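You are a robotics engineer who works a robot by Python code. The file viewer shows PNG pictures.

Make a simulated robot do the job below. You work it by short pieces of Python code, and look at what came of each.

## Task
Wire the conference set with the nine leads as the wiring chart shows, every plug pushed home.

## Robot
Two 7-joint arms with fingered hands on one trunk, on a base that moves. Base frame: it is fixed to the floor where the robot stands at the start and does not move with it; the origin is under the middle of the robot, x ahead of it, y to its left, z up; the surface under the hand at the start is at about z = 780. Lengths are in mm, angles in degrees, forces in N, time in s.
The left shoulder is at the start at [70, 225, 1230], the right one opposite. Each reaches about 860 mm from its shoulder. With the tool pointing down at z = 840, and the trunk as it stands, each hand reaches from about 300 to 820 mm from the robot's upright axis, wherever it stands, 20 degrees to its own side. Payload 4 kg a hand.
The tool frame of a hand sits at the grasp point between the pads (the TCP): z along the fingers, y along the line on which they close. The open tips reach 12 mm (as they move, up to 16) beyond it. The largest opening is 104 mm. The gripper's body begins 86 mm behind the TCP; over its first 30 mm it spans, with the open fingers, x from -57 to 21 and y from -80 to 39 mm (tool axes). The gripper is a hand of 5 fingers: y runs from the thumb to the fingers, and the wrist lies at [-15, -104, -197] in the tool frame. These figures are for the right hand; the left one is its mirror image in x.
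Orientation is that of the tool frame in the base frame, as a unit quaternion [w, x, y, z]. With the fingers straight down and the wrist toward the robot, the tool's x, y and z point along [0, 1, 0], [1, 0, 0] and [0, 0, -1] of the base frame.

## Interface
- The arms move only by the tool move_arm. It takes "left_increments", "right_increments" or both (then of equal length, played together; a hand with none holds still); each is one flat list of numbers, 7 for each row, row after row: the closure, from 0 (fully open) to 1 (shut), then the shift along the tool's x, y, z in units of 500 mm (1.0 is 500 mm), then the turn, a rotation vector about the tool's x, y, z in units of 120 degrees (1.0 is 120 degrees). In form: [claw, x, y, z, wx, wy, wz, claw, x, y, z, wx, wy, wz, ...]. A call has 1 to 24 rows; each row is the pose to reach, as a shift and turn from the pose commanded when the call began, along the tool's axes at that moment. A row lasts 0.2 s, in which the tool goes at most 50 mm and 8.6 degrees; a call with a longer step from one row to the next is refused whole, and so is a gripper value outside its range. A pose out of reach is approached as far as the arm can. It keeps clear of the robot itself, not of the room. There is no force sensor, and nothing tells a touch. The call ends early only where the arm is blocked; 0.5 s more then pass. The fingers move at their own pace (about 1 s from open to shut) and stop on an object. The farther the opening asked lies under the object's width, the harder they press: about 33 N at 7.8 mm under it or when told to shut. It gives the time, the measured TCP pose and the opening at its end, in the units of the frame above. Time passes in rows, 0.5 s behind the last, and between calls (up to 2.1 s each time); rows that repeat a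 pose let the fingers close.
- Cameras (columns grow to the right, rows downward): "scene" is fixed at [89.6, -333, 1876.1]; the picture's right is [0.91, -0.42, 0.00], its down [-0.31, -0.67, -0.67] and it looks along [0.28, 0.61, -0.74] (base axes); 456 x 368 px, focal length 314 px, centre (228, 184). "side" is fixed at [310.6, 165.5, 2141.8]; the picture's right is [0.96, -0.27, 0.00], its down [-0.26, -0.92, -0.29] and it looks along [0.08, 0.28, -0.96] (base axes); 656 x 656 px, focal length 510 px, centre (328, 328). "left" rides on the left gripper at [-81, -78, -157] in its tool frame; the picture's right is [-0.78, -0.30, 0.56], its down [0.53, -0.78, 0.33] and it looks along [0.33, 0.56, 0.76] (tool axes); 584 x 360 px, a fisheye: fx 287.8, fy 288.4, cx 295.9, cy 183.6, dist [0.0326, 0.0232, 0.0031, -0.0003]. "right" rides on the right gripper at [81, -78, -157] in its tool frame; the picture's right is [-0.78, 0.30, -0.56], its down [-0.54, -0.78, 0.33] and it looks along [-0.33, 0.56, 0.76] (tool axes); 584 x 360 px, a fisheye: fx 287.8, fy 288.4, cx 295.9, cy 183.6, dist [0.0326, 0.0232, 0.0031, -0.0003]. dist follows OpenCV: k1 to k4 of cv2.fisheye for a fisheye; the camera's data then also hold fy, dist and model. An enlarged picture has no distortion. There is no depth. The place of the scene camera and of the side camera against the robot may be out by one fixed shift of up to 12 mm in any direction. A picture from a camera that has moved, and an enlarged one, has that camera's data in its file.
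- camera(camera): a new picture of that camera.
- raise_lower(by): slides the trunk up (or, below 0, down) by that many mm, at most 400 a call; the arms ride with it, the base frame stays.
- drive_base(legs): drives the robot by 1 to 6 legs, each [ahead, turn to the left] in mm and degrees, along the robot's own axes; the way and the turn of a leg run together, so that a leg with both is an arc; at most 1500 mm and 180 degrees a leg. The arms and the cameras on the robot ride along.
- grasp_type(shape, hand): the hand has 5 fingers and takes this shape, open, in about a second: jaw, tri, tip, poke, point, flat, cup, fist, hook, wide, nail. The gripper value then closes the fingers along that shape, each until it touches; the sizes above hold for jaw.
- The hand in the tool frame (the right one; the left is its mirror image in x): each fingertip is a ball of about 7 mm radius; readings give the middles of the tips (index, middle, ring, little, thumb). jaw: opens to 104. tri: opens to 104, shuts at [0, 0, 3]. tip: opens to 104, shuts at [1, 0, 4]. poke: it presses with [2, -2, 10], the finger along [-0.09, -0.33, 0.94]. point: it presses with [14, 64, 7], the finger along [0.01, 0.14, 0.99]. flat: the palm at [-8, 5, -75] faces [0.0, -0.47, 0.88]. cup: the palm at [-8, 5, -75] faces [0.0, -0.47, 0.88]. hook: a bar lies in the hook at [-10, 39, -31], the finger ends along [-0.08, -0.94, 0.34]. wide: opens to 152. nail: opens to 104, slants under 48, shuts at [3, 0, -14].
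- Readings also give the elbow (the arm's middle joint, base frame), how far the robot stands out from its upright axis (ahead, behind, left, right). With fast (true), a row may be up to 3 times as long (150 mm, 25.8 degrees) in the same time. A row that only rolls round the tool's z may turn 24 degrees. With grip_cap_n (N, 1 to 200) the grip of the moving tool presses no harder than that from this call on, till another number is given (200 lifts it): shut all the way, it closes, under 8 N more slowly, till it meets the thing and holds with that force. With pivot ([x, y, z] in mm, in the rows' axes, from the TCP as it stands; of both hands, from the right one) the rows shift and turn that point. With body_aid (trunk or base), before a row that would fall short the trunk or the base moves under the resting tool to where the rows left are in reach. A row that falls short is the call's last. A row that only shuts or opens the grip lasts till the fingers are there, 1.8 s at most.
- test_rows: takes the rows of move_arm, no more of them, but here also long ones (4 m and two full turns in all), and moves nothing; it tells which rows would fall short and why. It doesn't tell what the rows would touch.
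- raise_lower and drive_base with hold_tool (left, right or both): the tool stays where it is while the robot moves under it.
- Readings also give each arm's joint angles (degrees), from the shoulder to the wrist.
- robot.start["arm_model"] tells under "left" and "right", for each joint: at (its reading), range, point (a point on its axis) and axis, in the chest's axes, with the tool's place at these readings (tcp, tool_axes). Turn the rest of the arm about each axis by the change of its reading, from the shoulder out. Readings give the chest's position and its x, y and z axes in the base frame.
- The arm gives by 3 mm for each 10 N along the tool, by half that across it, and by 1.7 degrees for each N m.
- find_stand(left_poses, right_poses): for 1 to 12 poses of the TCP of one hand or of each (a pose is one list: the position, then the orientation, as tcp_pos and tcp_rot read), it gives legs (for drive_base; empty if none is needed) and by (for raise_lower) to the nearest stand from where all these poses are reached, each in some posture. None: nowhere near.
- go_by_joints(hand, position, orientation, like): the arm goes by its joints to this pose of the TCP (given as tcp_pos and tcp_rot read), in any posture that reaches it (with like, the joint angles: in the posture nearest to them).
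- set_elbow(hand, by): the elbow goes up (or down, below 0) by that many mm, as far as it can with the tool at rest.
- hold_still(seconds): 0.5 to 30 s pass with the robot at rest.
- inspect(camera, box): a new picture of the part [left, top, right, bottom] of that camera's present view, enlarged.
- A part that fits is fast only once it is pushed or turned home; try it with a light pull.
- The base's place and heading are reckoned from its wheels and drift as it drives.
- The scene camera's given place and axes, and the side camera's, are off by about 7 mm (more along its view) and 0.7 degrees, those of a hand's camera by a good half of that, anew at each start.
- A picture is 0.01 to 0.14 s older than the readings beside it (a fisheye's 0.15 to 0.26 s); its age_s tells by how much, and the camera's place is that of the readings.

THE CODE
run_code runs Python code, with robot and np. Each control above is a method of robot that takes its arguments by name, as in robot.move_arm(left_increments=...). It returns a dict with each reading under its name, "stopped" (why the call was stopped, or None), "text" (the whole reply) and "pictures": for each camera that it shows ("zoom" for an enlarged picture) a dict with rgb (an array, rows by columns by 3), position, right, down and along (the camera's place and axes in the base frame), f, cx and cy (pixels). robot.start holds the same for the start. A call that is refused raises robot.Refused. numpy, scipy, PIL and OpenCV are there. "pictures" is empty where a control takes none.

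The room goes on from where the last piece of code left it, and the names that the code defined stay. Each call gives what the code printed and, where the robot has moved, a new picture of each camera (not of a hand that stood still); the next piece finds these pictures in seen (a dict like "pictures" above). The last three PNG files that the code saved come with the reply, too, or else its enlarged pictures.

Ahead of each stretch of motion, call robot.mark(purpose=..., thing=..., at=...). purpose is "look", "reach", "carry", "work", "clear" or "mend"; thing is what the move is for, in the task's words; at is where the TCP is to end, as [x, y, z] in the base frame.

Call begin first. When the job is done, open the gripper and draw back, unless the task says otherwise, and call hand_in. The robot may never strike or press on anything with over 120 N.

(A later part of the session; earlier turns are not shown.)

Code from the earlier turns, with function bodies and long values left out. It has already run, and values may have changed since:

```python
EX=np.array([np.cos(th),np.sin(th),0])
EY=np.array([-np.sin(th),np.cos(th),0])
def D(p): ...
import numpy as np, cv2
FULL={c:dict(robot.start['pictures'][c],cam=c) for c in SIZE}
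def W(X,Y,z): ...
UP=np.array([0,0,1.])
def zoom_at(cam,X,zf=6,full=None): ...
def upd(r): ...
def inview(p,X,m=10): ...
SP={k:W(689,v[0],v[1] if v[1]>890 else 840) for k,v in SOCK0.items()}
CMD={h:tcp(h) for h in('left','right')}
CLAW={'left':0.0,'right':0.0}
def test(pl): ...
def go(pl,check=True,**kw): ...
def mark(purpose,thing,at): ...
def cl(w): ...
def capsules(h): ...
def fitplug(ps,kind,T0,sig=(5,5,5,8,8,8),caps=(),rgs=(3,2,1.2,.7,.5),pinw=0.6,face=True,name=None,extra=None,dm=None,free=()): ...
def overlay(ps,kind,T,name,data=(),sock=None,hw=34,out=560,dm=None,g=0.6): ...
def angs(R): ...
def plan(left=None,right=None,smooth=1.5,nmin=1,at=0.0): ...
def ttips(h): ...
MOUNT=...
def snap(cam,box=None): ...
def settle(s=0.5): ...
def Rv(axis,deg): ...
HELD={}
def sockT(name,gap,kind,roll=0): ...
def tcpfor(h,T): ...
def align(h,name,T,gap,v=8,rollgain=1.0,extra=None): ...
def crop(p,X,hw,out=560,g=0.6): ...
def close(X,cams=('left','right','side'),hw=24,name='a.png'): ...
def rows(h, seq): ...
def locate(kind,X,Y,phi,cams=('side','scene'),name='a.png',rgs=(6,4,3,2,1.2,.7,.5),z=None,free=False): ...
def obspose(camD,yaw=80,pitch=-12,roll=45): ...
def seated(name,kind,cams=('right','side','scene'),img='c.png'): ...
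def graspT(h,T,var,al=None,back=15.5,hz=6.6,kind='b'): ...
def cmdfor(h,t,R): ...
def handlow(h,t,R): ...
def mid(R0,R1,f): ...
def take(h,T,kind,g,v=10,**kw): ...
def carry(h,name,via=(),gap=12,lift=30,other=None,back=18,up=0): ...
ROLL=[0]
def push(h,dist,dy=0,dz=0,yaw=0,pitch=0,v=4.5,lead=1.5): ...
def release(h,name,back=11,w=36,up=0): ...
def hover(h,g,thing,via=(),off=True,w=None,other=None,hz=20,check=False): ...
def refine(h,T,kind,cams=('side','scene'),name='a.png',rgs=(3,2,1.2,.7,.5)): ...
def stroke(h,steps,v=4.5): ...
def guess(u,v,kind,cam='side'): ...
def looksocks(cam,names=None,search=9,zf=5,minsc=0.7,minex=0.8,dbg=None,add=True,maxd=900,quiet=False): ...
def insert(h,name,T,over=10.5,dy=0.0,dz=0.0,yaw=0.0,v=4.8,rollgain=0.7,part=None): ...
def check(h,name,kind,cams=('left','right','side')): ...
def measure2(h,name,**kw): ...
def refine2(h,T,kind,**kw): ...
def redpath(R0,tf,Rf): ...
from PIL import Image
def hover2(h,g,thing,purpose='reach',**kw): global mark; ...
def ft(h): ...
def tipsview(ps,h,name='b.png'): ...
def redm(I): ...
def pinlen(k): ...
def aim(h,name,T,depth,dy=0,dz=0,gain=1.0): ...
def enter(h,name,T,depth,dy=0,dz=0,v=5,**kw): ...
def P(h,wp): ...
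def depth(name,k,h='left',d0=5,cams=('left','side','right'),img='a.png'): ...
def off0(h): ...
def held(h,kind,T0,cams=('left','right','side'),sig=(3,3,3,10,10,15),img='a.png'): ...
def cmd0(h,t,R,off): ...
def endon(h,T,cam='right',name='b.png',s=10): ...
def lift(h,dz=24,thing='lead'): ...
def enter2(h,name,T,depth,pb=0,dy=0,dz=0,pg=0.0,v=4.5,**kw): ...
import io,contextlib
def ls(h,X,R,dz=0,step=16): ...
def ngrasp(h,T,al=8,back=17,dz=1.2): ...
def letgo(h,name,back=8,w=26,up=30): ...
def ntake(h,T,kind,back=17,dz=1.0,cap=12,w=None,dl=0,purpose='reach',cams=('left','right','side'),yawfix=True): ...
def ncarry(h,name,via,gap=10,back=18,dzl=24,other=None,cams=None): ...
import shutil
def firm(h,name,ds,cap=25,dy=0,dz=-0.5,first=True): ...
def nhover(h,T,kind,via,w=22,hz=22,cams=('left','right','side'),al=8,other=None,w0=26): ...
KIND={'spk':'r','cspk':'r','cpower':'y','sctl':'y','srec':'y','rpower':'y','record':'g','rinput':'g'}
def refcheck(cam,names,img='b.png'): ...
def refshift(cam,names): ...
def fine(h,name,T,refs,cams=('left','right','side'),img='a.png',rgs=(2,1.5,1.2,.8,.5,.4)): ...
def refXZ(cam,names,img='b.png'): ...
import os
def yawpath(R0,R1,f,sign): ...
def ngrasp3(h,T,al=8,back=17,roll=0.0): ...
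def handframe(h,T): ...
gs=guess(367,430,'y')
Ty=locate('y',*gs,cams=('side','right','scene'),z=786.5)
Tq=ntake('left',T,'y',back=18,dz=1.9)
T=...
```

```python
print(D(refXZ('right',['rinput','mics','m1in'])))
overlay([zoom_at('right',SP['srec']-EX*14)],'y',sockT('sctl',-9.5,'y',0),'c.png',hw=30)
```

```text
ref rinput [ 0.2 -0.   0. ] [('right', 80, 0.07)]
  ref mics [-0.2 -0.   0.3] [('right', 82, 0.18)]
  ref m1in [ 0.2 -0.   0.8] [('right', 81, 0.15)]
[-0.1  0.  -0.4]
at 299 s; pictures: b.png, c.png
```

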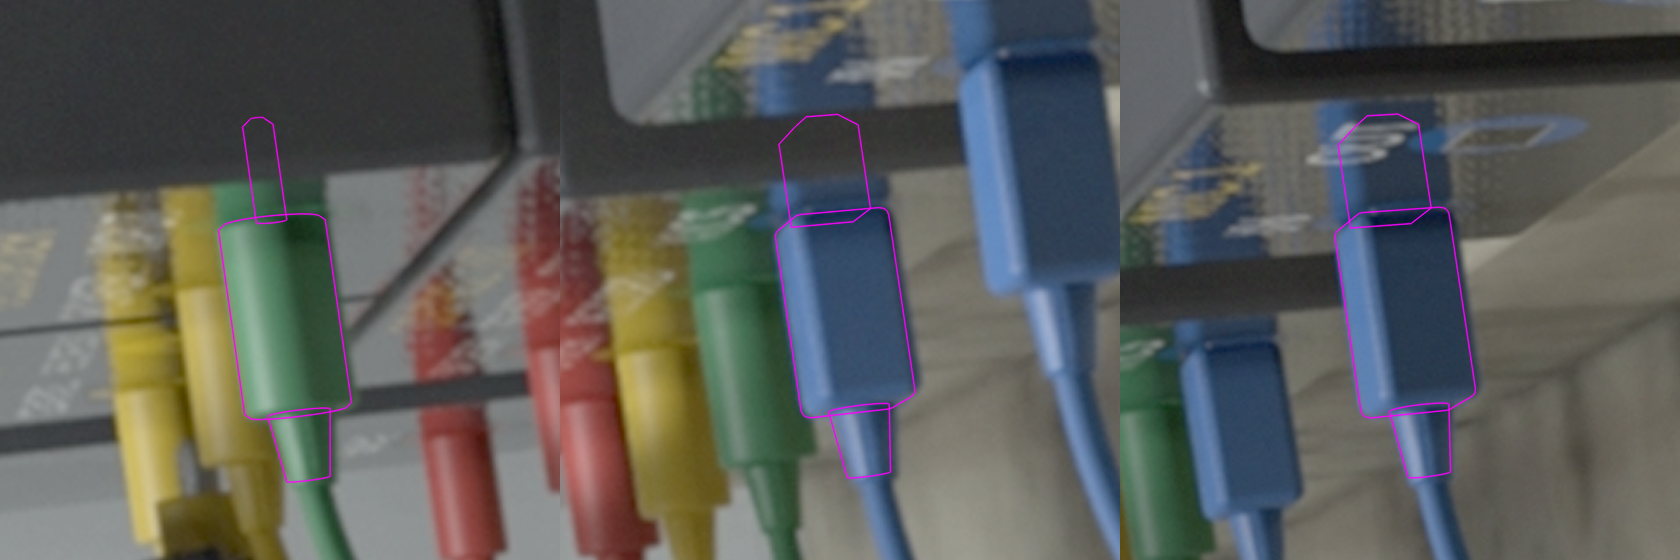

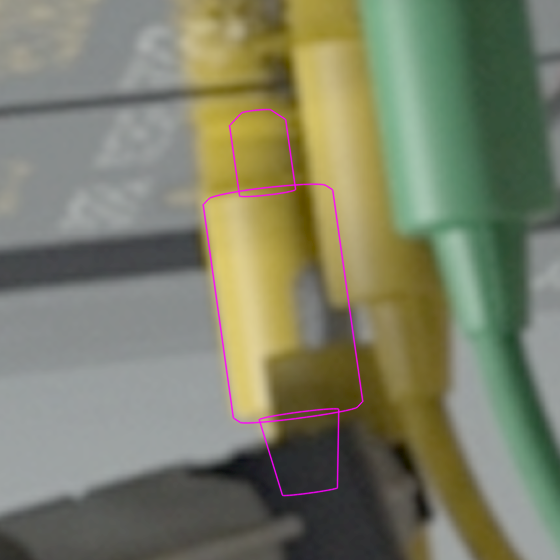

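```python
enter2('left','srec',T,5.5,pb=0,pg=0.8,dy=0.2,dz=0.6,v=3.5);settle();print(ft('left'))
for c in ('left','right','side'): FULL[c]=snap(c)
sh=refshift('left',['sctl','rpower'])
ps=[zoom_at(c,SP['srec']-EX*18) for c in ('right','left')];ps[1]['position']=list(np.array(ps[1]['position'])+sh)
overlay(ps,'y',sockT('srec',-3,'y',0),'a.png',sock=SP['srec'])
```

```text
left tcp [654.5 515.  903.5] off cmd [-4.21, -1.17, 0.96] 0.49 deg w 7.1 q [8, 35, 22, 86, -6, -94, 79] elb [ 318  355 1026] chest z 1289.1 t 301.1
(array([ -3.7,   9.5, -14.2]), array([ -1.6, -12.8, -16.1]), 22.5, 7.1)
  ref sctl [ 0.4 -0.3  0. ] [('left', 51, 0.04)]
  ref rpower [ 0.4 -1.1  0. ] [('left', 61, 0.09)]
at 302 s; pictures: scene, left, side, a.png
```

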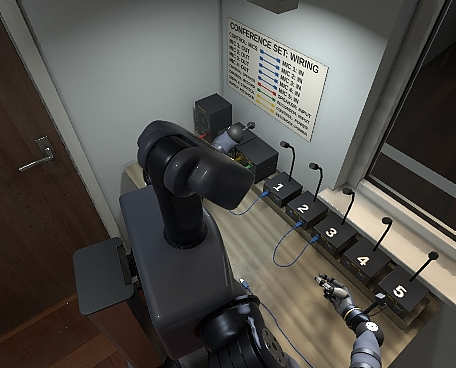

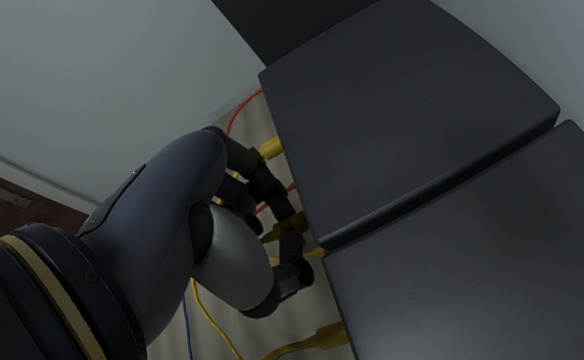

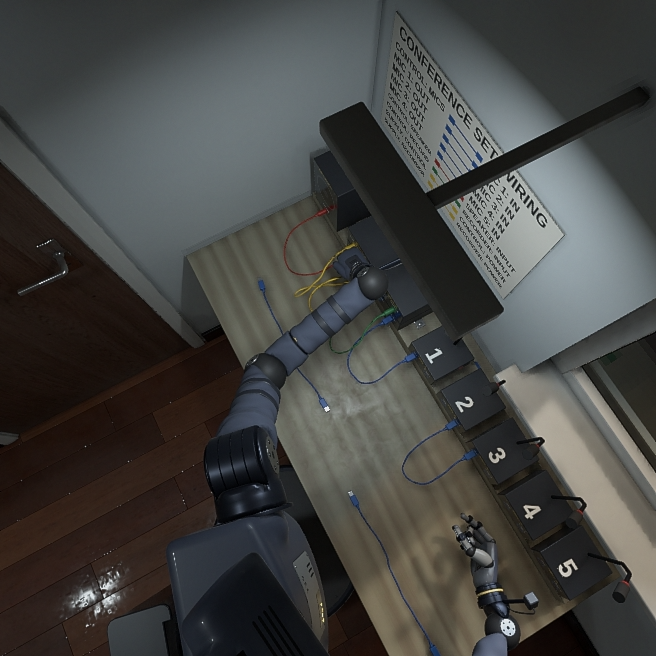

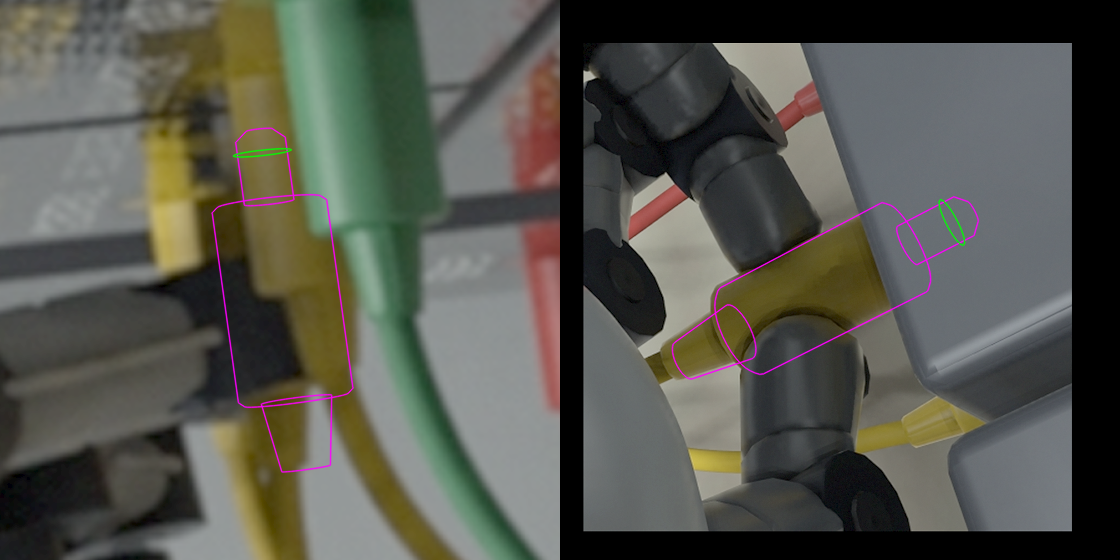

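```python
sh=refXZ('right',['rinput','mics']);print(D(sh))
p=zoom_at('right',SP['srec']-EX*18);p['position']=list(np.array(p['position'])+sh)
overlay([p],'y',sockT('srec',-3,'y',0),'a.png',sock=SP['srec'],hw=26,out=700)
```

```text
ref rinput [ 1.  -0.   1.7] [('right', 78, 0.08)]
  ref mics [ 0.9 -0.   1.7] [('right', 79, 0.17)]
[-1.   0.  -1.7]
at 302 s; pictures: b.png, a.png
```

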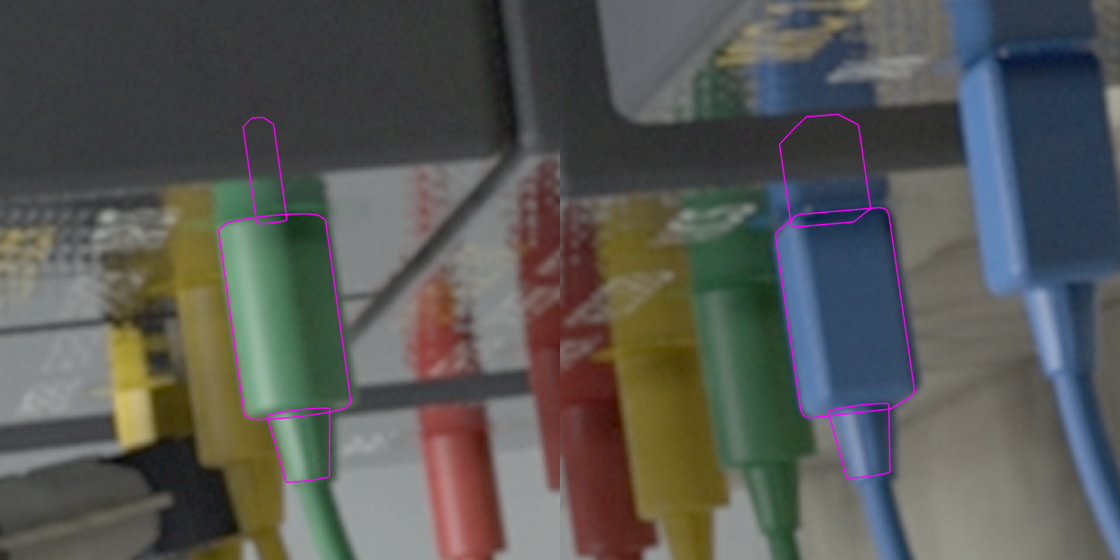

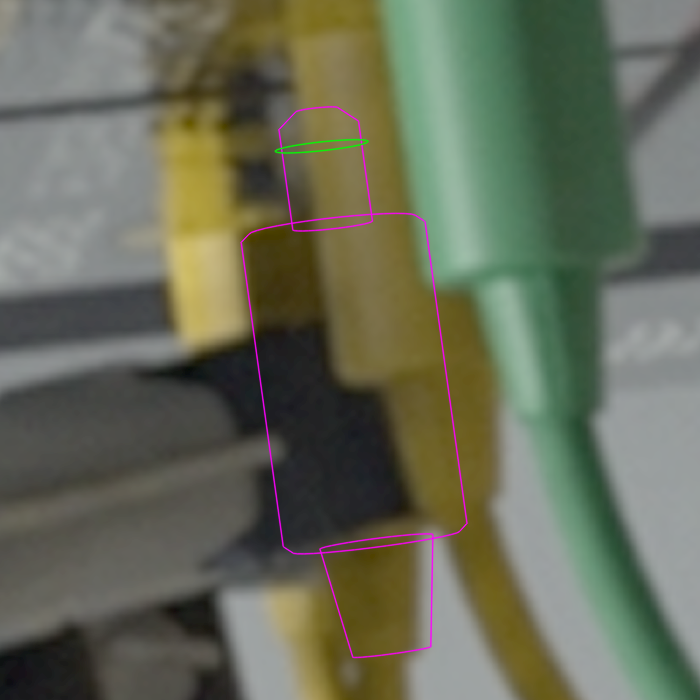

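```python
firm('left','srec',(2.5,6,10,13.5,16),dz=-0.8,dy=0);settle()
for c in ('left','right','side','scene'): FULL[c]=snap(c)
sh=refshift('left',['sctl','rpower']);sr=refXZ('right',['rinput','mics'],img='t2.png');os.remove('t2.png')
ps=[zoom_at(c,SP['srec']-EX*14) for c in ('right','left')];ps[1]['position']=list(np.array(ps[1]['position'])+sh);ps[0]['position']=list(np.array(ps[0]['position'])+sr)
overlay(ps,'y',sockT('srec',-9.5,'y',0),'a.png',sock=SP['srec'])
gs=guess(325,406,'b');Tb3R=locate('b',*gs,cams=('side','right'),name='b.png')
gs=guess(262,286,'b');Tb3L=locate('b',*gs,cams=('side','right'),name='c.png')
```

```text
left tcp [662.3 517.3 903.4] off cmd [-12.4, 1.17, 1.66] 0.66 deg w 6.2 q [10, 35, 20, 83, -7, -93, 79] elb [ 332  357 1031] chest z 1289.5 t 303.3
(array([ -3.7,   9.5, -14.2]), array([  1.2, -10.5, -17. ]), 20.8, 6.2)
  ref rpower [-0.3 -0.8  0. ] [('left', 50, 0.11)]
  ref rinput [-0.7 -0.   0.9] [('right', 83, 0.08)]
  ref mics [-1.1 -0.   1.1] [('right', 84, 0.2)]
guess [415.8 272.4 787. ] -87
shoulder [416.3, 258.2, 787.17] yaw/pitch/roll [-87.4, 0.6, -0.2] centre [415.7 271.2 787. ] [('side', 172, 0.06), ('right', 123, 0.02)]
guess [421.2 650.4 787. ] 80
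shoulder [423.55, 663.41, 787.16] yaw/pitch/roll [79.5, -0.4, -0.8] centre [421.2 650.6 787.2] [('side', 165, 0.1), ('right', 119, 0.03)]
at 304 s; pictures: scene, left, side, a.png, b.png, c.png
```

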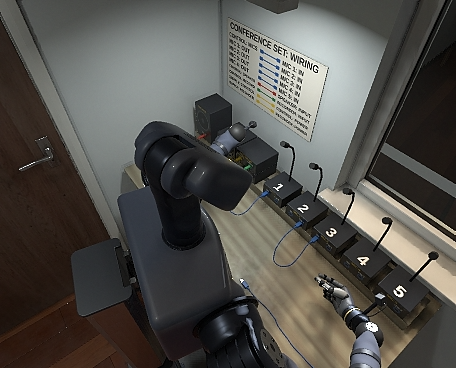

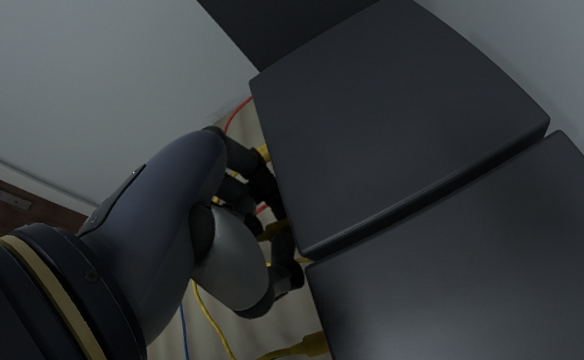

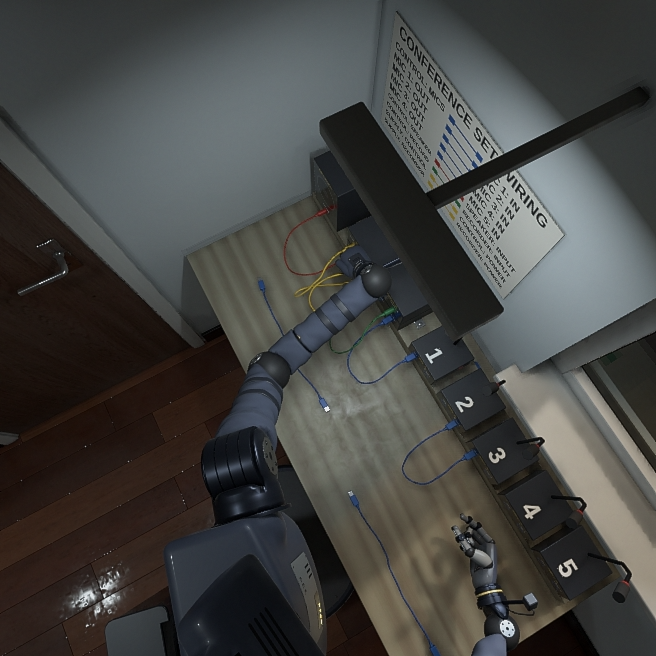

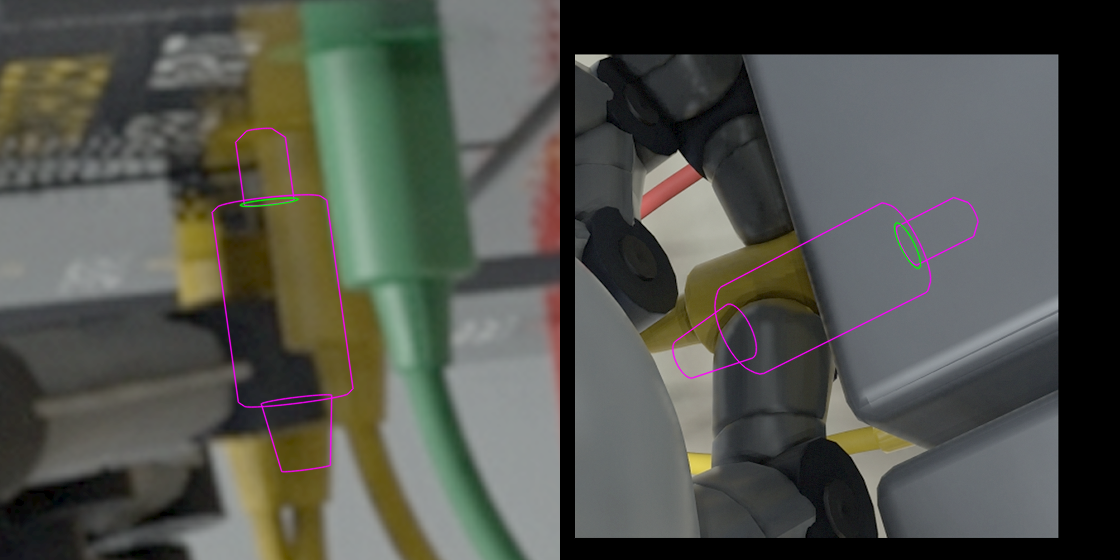

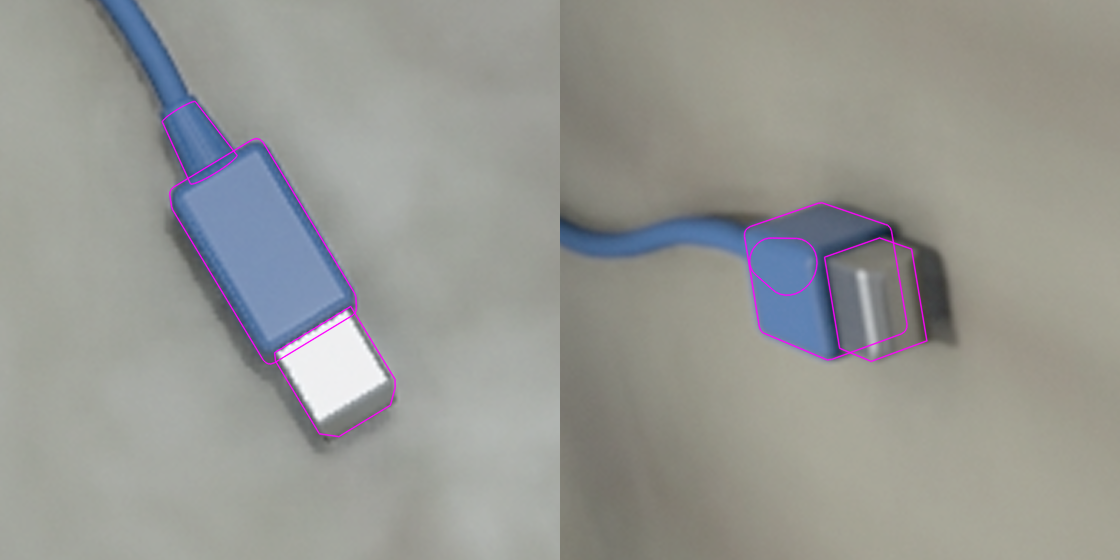

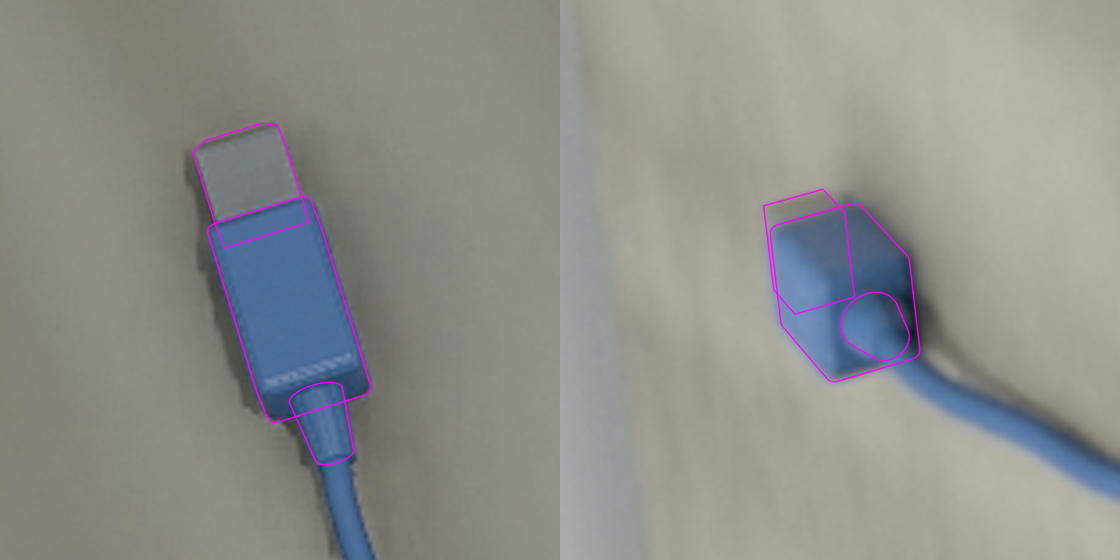

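```python
t0,R0=CMD['left'];m=np.mean(ttips('left'),0);Q=Rv(UP,3.0)
t1=m+Q@(t0-m)-EY*2.8
mark('work','yellow lead',t1+EX*2)
go(P('left',[(t0-EX*3,R0,1.0),((t0+t1)/2-EX*6,mid(R0,Q@R0,.5),1.0),(t1-EX*7,Q@R0,1.0),(t1-EX*6,Q@R0,1.0),(t1-EX*3,Q@R0,1.0),(t1,Q@R0,1.0)]));settle();print(ft('left'))
def view2(name,k,d,refs,rrefs=('rinput','mics'),h='left'):
    for c in ('left','right','side'): FULL[c]=snap(c)
    sh=refshift(h,refs);sr=refXZ('right',list(rrefs),img='t2.png');os.remove('t2.png')
    ps=[zoom_at(c,SP[name]-EX*14) for c in ('right','left')];ps[1]['position']=list(np.array(ps[1]['position'])+sh);ps[0]['position']=list(np.array(ps[0]['position'])+sr)
    overlay(ps,k,sockT(name,-pinlen(k)+d,k,0),'a.png',sock=SP[name])
view2('srec','y',0,['sctl','rpower'])
```

```text
left tcp [665.4 514.6 902.5] off cmd [-9.33, 0.67, 0.76] 0.53 deg w 6.1 q [12, 34, 20, 82, -9, -94, 81] elb [ 339  350 1033] chest z 1289.7 t 305.3
(array([ -3.2,  10.2, -14.4]), array([  1.2, -10.5, -17. ]), 21.3, 6.0)
  ref rpower [-0.  -1.4  0. ] [('left', 44, 0.07)]
  ref rinput [-1.1 -0.   2. ] [('right', 84, 0.08)]
  ref mics [-1.4 -0.   2.4] [('right', 85, 0.18)]
at 306 s; pictures: scene, left, side, a.png
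```

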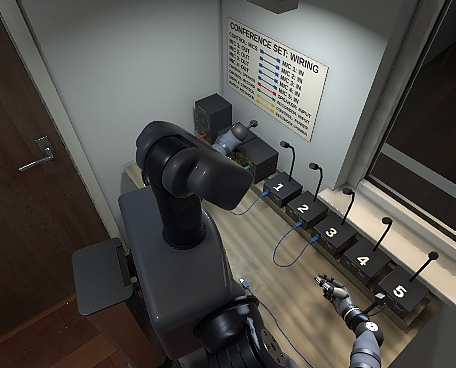

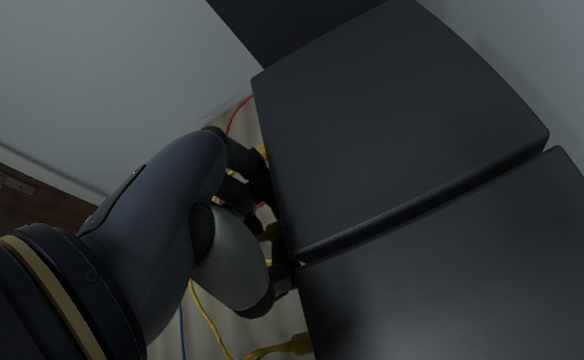

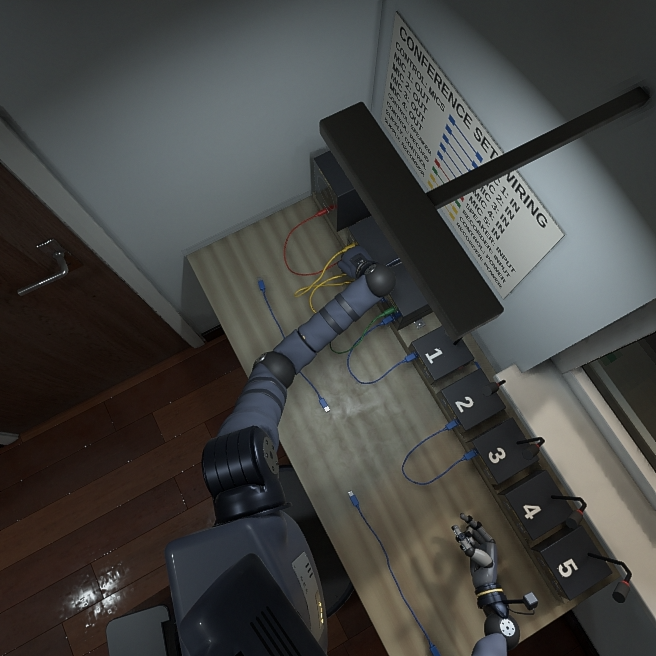

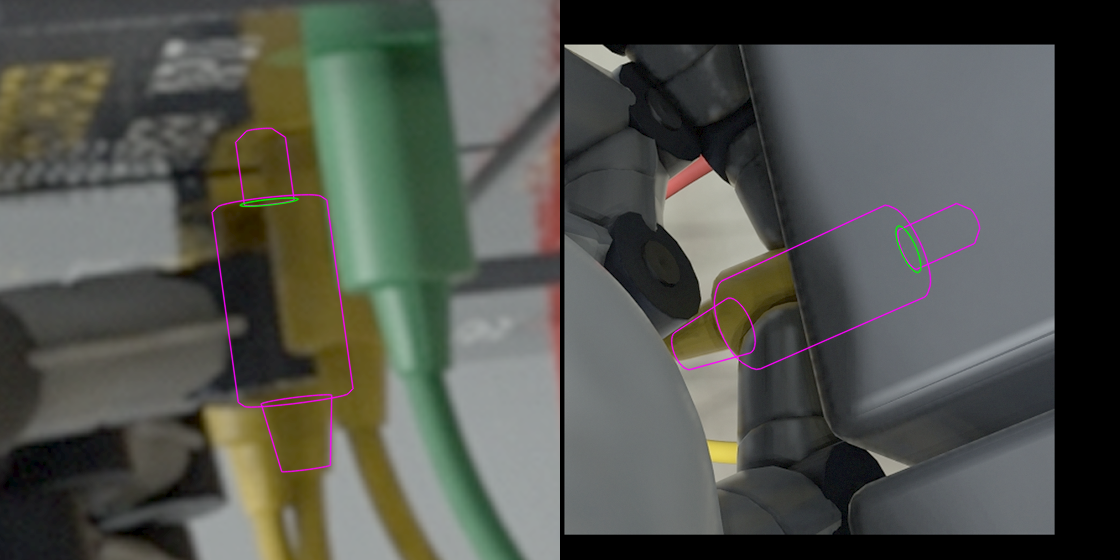

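```python
letgo('left','srec',back=8,w=21,up=32)
g=graspT('left',Tb3R,'I',30,back=16.5,hz=6.6)
t0,R0=CMD['left']
mark('clear','plug in srec',W(520,420,950))
go(plan(left=[(W(590,490,955),mid(R0,g[1],.1)),(W(520,420,950),mid(R0,g[1],.35))]))
r=robot.grasp_type(shape='tip',hand='left');upd(r);CLAW['left']=0.0
for c in ('right','side'): FULL[c]=snap(c)
seated('srec','y',cams=('side',),img='b.png')
```

```text
left tcp [657.4 514.1 935.8] off cmd [-3.25, 0.1, 2.06] 0.34 deg w 22.2 q [10, 36, 21, 88, -6, -99, 80] elb [ 334  360 1037] chest z 1289.9 t 307.3
left tcp [516.  418.1 950.9] off cmd [-4.0, -1.89, 0.9] 0.16 deg w 21.7 q [-26, 21, 44, 131, 16, -88, 59] elb [ 138  337 1014] chest z 1289.1 t 309.2
srec shoulder off socket [-0.19, -0.02, 0.01] [1.6, 0.9, -0.0] sd 0.46 [('side', 77, 0.15)]
at 310 s; pictures: scene, left, side, b.png
```

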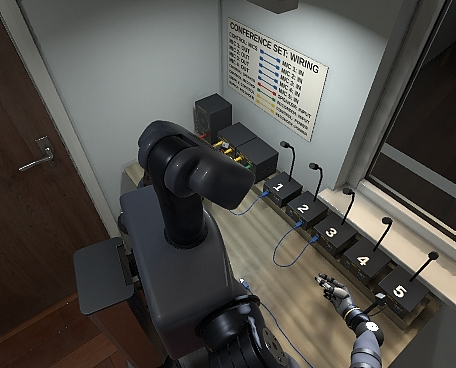

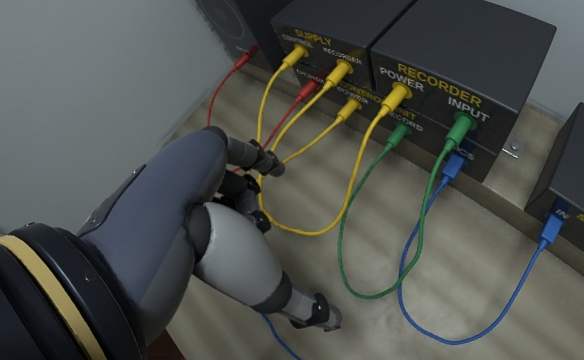

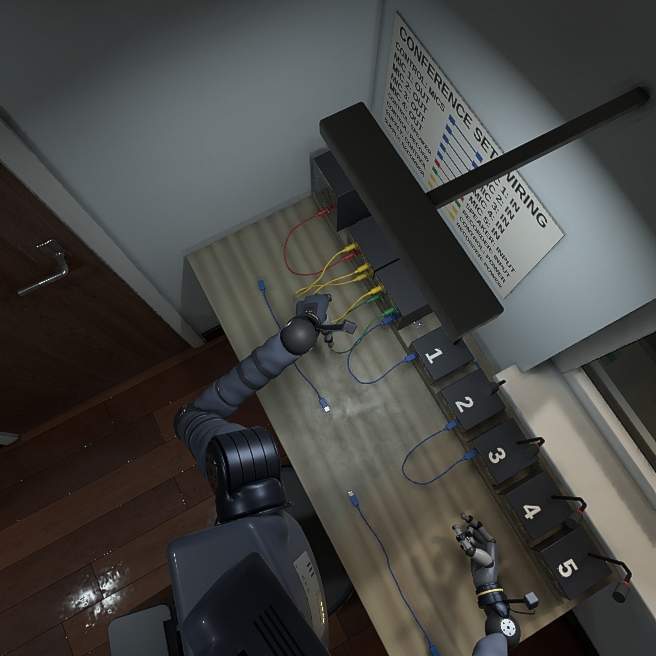

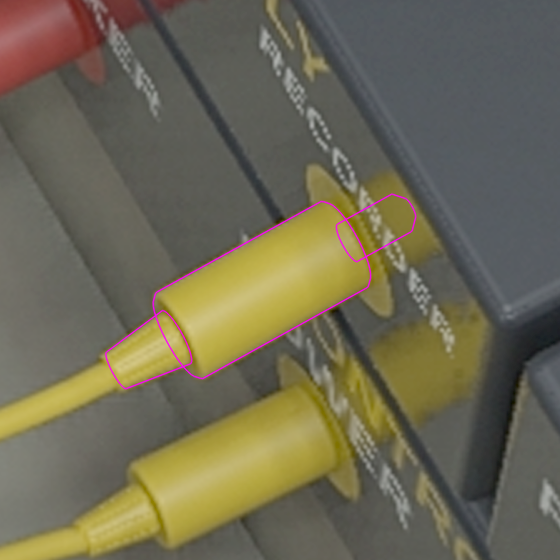

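```python
settle()
for c in ('left','side'): FULL[c]=snap(c)
def allseat(names,cams=('side',),img='a.png',hw=24,out=400):
    ims=[]
    for nm in names:
        k=KIND.get(nm,'b');T0=(SP[nm],np.array([EX,EY,UP]).T);c0=T0[0]-EX*14
        ps=[zoom_at(c,c0) for c in cams if inview(FULL[c],c0,4)]
        for p in ps: p['sn']=0.6 if p['cam'] in MOUNT else 0.15
        Tq,sd,info=fitplug(ps,k,T0,sig=(3,.5,.3,3,3,3),caps=capsules('left')+capsules('right'),rgs=(2.5,1.5,1,.7,.5))
        print(nm,np.round(D(Tq[0]-SP[nm]),2),np.round(angs(Tq[1]),1),info)
        overlay(ps[:1],k,Tq,'t.png',hw=hw,out=out);ims.append(np.asarray(Image.open('t.png').convert('RGB'))[:out,:out])
    while len(ims)%4: ims.append(ims[0]*0)
    Image.fromarray(np.vstack([np.hstack(ims[i:i+4]) for i in range(0,len(ims),4)])).save(img);os.remove('t.png')
allseat(['spk','cspk','cpower','record','sctl','srec','rpower','rinput','mics','m1in','m2out','m3in'])
```

```text
spk [ 0.2 -0.   0. ] [ 0.2  0.2 -0. ] [('side', 77, 0.09)]
cspk [0.2 0.1 0. ] [-0.4 -0.1 -0. ] [('side', 77, 0.07)]
cpower [-0.1  0.1  0. ] [-1.4 -0.3 -0. ] [('side', 76, 0.08)]
record [ 0.2 -0.  -0. ] [ 0.2  0.1 -0. ] [('side', 76, 0.06)]
sctl [0.  0.2 0. ] [-0.8 -0.2 -0. ] [('side', 76, 0.07)]
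srec [-0.2 -0.   0. ] [ 1.6  0.7 -0. ] [('side', 77, 0.14)]
rpower [-0.3  0.2  0. ] [-1.1 -0.2 -0. ] [('side', 77, 0.14)]
rinput [0.1 0.1 0. ] [-0.2  0.2  0. ] [('side', 76, 0.13)]
mics [ 0.1 -0.1 -0. ] [ 1.9  0.5 -2.8] [('side', 81, 0.06)]
m1in [0.3 0.6 0. ] [-0.   0.1  1.5] [('side', 79, 0.06)]
m2out [ 0.1 -0.   0. ] [ 1.9 -0.2  1.4] [('side', 82, 0.03)]
m3in [0.4 0.  0. ] [-0.7 -0.2  3. ] [('side', 80, 0.04)]
at 316 s; pictures: scene, side, a.png
```

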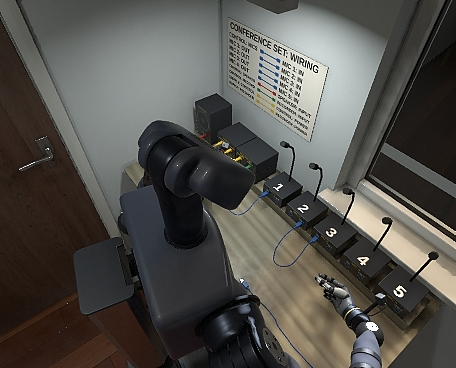

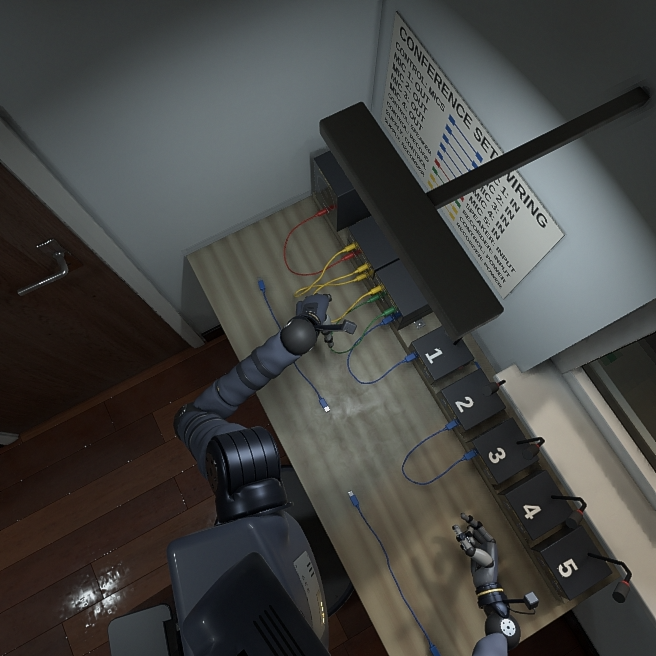

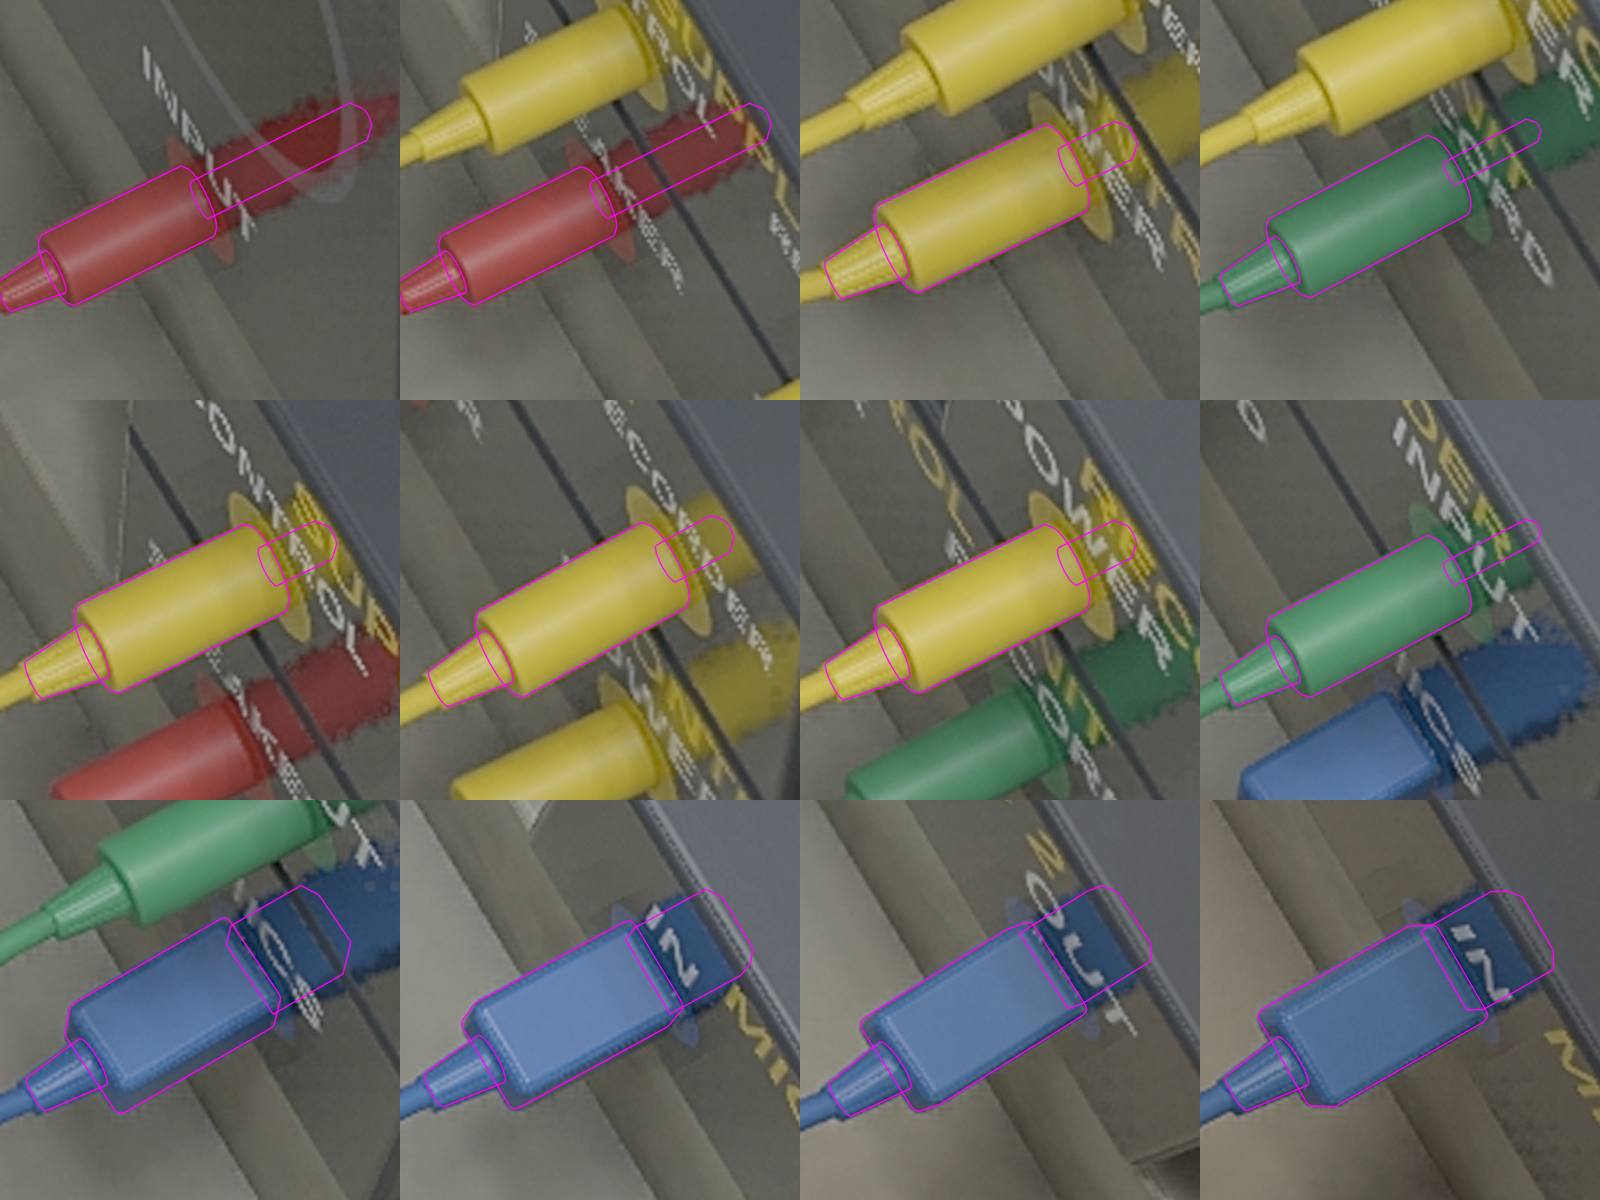

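```python
hover('left',g,'blue lead',via=[((460,340,890),0.6)],off=False,w=cl(34))
T=refine2('left',Tb3R,'b')
```

```text
left tcp [417.4 276.8 809.9] off cmd [-2.62, -1.7, 1.25] 0.42 deg w 32.4 q [-54, 18, 28, 113, 82, -35, -22] elb [  15  344 1092] chest z 1290.5 t 318.4
reg left ['m1out'] [-0.19, 0.02, 0.02, -0.0, -0.02, -0.01] rms 0.0
shoulder [416.1, 258.24, 786.69] yaw/pitch/roll [-88.1, -0.2, 0.0] centre [415.7 271.2 786.7] [('left', 128, 0.07), ('side', 170, 0.07), ('scene', 19, 0.03)]
tips in plug [[-18.5, 26.6, 21.0], [-15.5, -22.8, 18.8]]
at 319 s; pictures: scene, left, side, a.png
```

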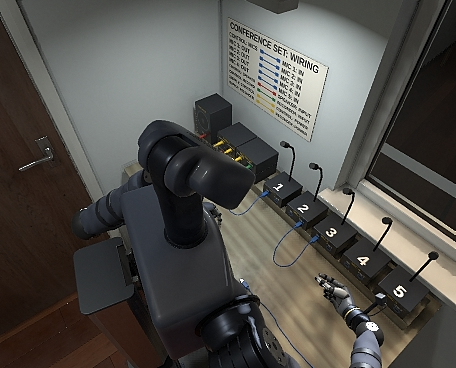

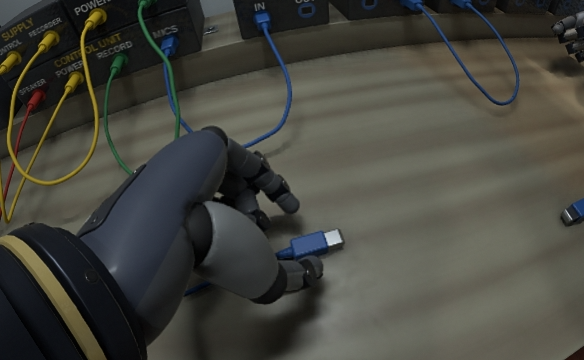

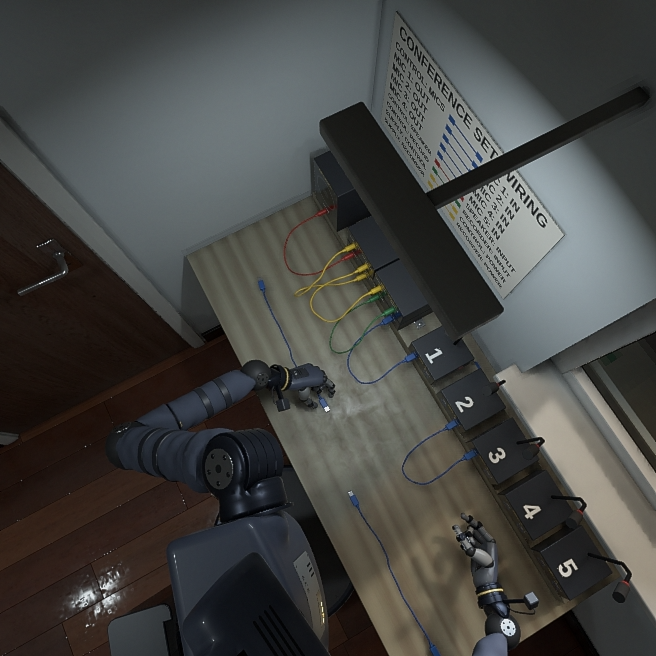

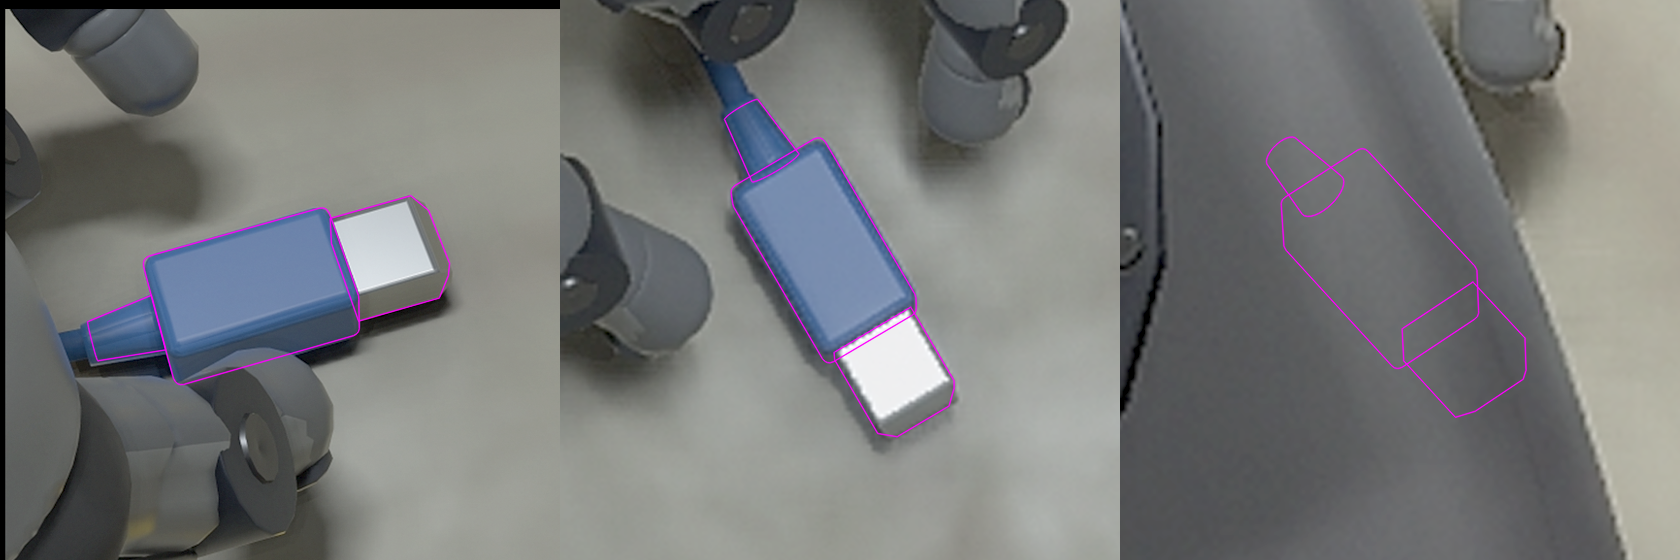

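```python
ROLL[0]=0
g=graspT('left',T,'I',30,back=16.5,hz=6.6)
mark('reach','blue lead',g[0])
take('left',T,'b',g,grip_cap_n=200);print(ft('left'))
mark('carry','blue lead',SP['m2in']-EX*42)
if ft('left')[2]>20 and carry('left','m2in',via=[((435,150,850),.12),((472,0,885),.45),((560,70,890),.85)]):
    T,ps=measure2('left','m2in')
```

```text
left tcp [415.9 277.1 791.4] off cmd [-2.6, -1.12, 2.62] 0.38 deg w 6.1 q [-52, 18, 27, 109, 85, -35, -27] elb [  20  341 1085] chest z 1290.4 t 322.0
tips in plug [[-15.1, 7.1, 2.3], [-15.2, -17.1, 3.4]]
(array([-2.2,  6.4,  4.4]), array([ -2.7, -17.8,   2.2]), 24.3, 6.1)
["left hand would fall short: row 7 (row 7: the arm would meet the robot's body; short by 10.0 mm and 2.0 degrees; another posture of the arm reaches the last pose; with body_aid the robot looks for a place from which the rows are in reach)"]
NOT MOVED
at 322 s; pictures: scene, left, side
```

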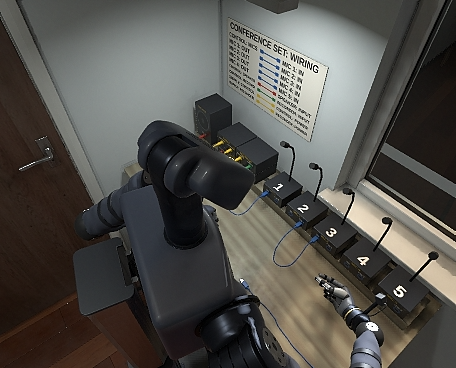

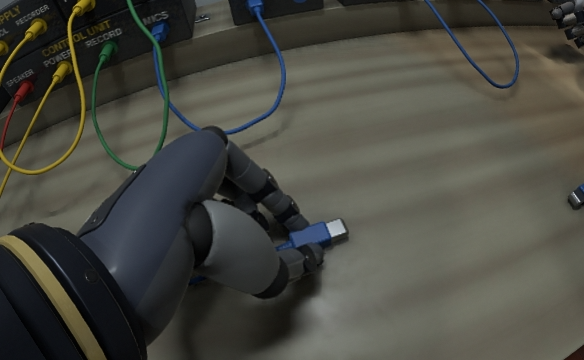

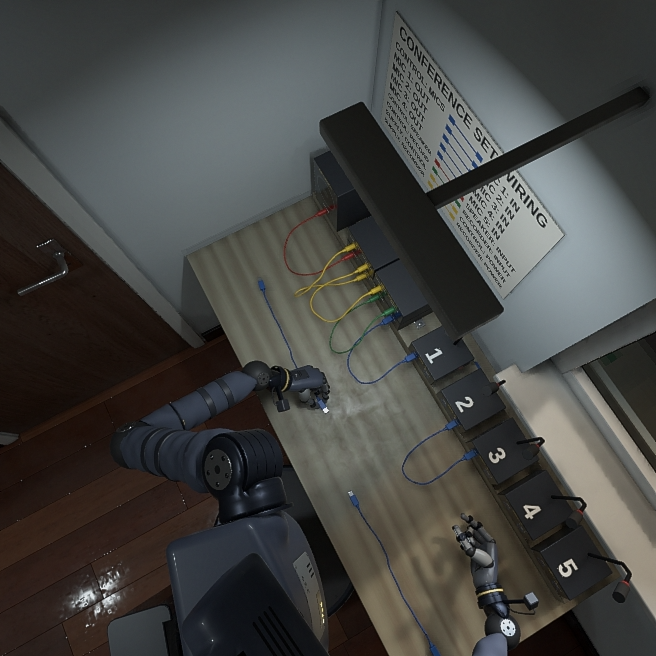

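```python
def cpl(h,name,via,gap=12,lift=30,back=18):
    k=HELD[h][2];tg=cmdfor(h,*tcpfor(h,sockT(name,gap,k,0)));t0,R0=CMD[h]
    wp=[(t0+UP*lift,R0,None,20)]+[(W(*p),mid(R0,tg[1],f)) for p,f in via]+[(tg[0]-EX*back,mid(R0,tg[1],.97)),(*tg,None,14)]
    return wp
for via in ([((475,190,850),.12),((510,10,885),.35),((570,70,890),.85)],[((480,190,850),.3),((510,10,885),.6),((570,70,890),.9)],[((490,200,850),.15),((535,10,890),.4),((580,70,890),.85)]):
    print(via,test(plan(left=cpl('left','m2in',via))))
```

```text
["left hand would fall short: row 9 (row 9: the arm would meet the robot's body; short by 27.0 mm and 3.0 degrees; another posture of the arm reaches the last pose; with body_aid the robot looks for a place from which the rows are in reach)"]
[((475, 190, 850), 0.12), ((510, 10, 885), 0.35), ((570, 70, 890), 0.85)] False
["left hand would fall short: row 7 (row 7: the arm would meet the robot's body; short by 19.0 mm and 3.0 degrees; another posture of the arm reaches the last pose; with body_aid the robot looks for a place from which the rows are in reach)"]
[((480, 190, 850), 0.3), ((510, 10, 885), 0.6), ((570, 70, 890), 0.9)] False
["left hand would fall short: row 10 (row 10: the arm would meet the robot's body; short by 15.0 mm and 3.0 degrees; another posture of the arm reaches the last pose; with body_aid the robot looks for a place from which the rows are in reach)"]
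[((490, 200, 850), 0.15), ((535, 10, 890), 0.4), ((580, 70, 890), 0.85)] False
at 322 s; pictures: scene, side
```

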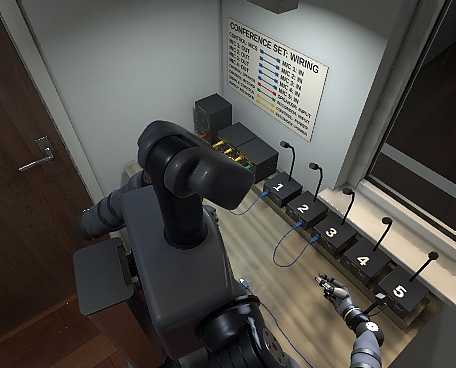

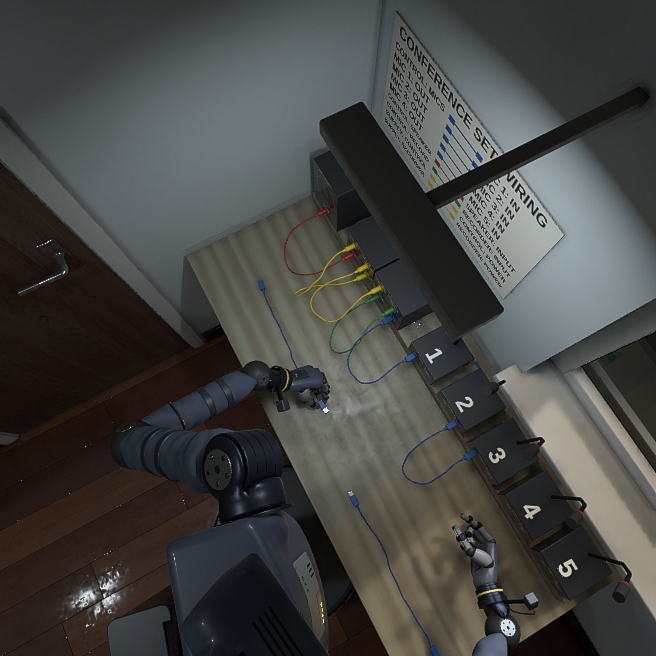

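```python
def quiet(pl):
    f=io.StringIO()
    with contextlib.redirect_stdout(f): ok=test(pl)
    return ok,f.getvalue()[24:130].strip()
for via in ([((490,200,850),.2),((560,125,865),.7)],
            [((490,200,850),.05),((545,20,885),.15),((585,70,890),.7)],
            [((480,200,850),.02),((520,10,880),.05),((580,50,890),.6)],
            [((500,210,850),.3),((560,100,880),.55),((575,10,895),.75),((600,80,885),.92)],
            [((480,190,870),.1),((540,40,960),.3),((590,90,910),.8)]):
    pl=plan(left=cpl('left','m2in',via));print(via,len(pl['left'][0]),quiet(pl))
```

```text
[((490, 200, 850), 0.2), ((560, 125, 865), 0.7)] 16 (False, "hort: row 7 (row 7: the arm would meet the robot's body; short by 8.0 mm and 3.0 degrees; another posture")
[((490, 200, 850), 0.05), ((545, 20, 885), 0.15), ((585, 70, 890), 0.7)] 21 (True, '')
[((480, 200, 850), 0.02), ((520, 10, 880), 0.05), ((580, 50, 890), 0.6)] 22 (True, '')
[((500, 210, 850), 0.3), ((560, 100, 880), 0.55), ((575, 10, 895), 0.75), ((600, 80, 885), 0.92)] 17 (False, "hort: row 8 (row 8: the arm would meet the robot's body; short by 27.0 mm and 5.0 degrees; another posture")
[((480, 190, 870), 0.1), ((540, 40, 960), 0.3), ((590, 90, 910), 0.8)] 20 (True, '')
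at 322 s; pictures: scene, side
```

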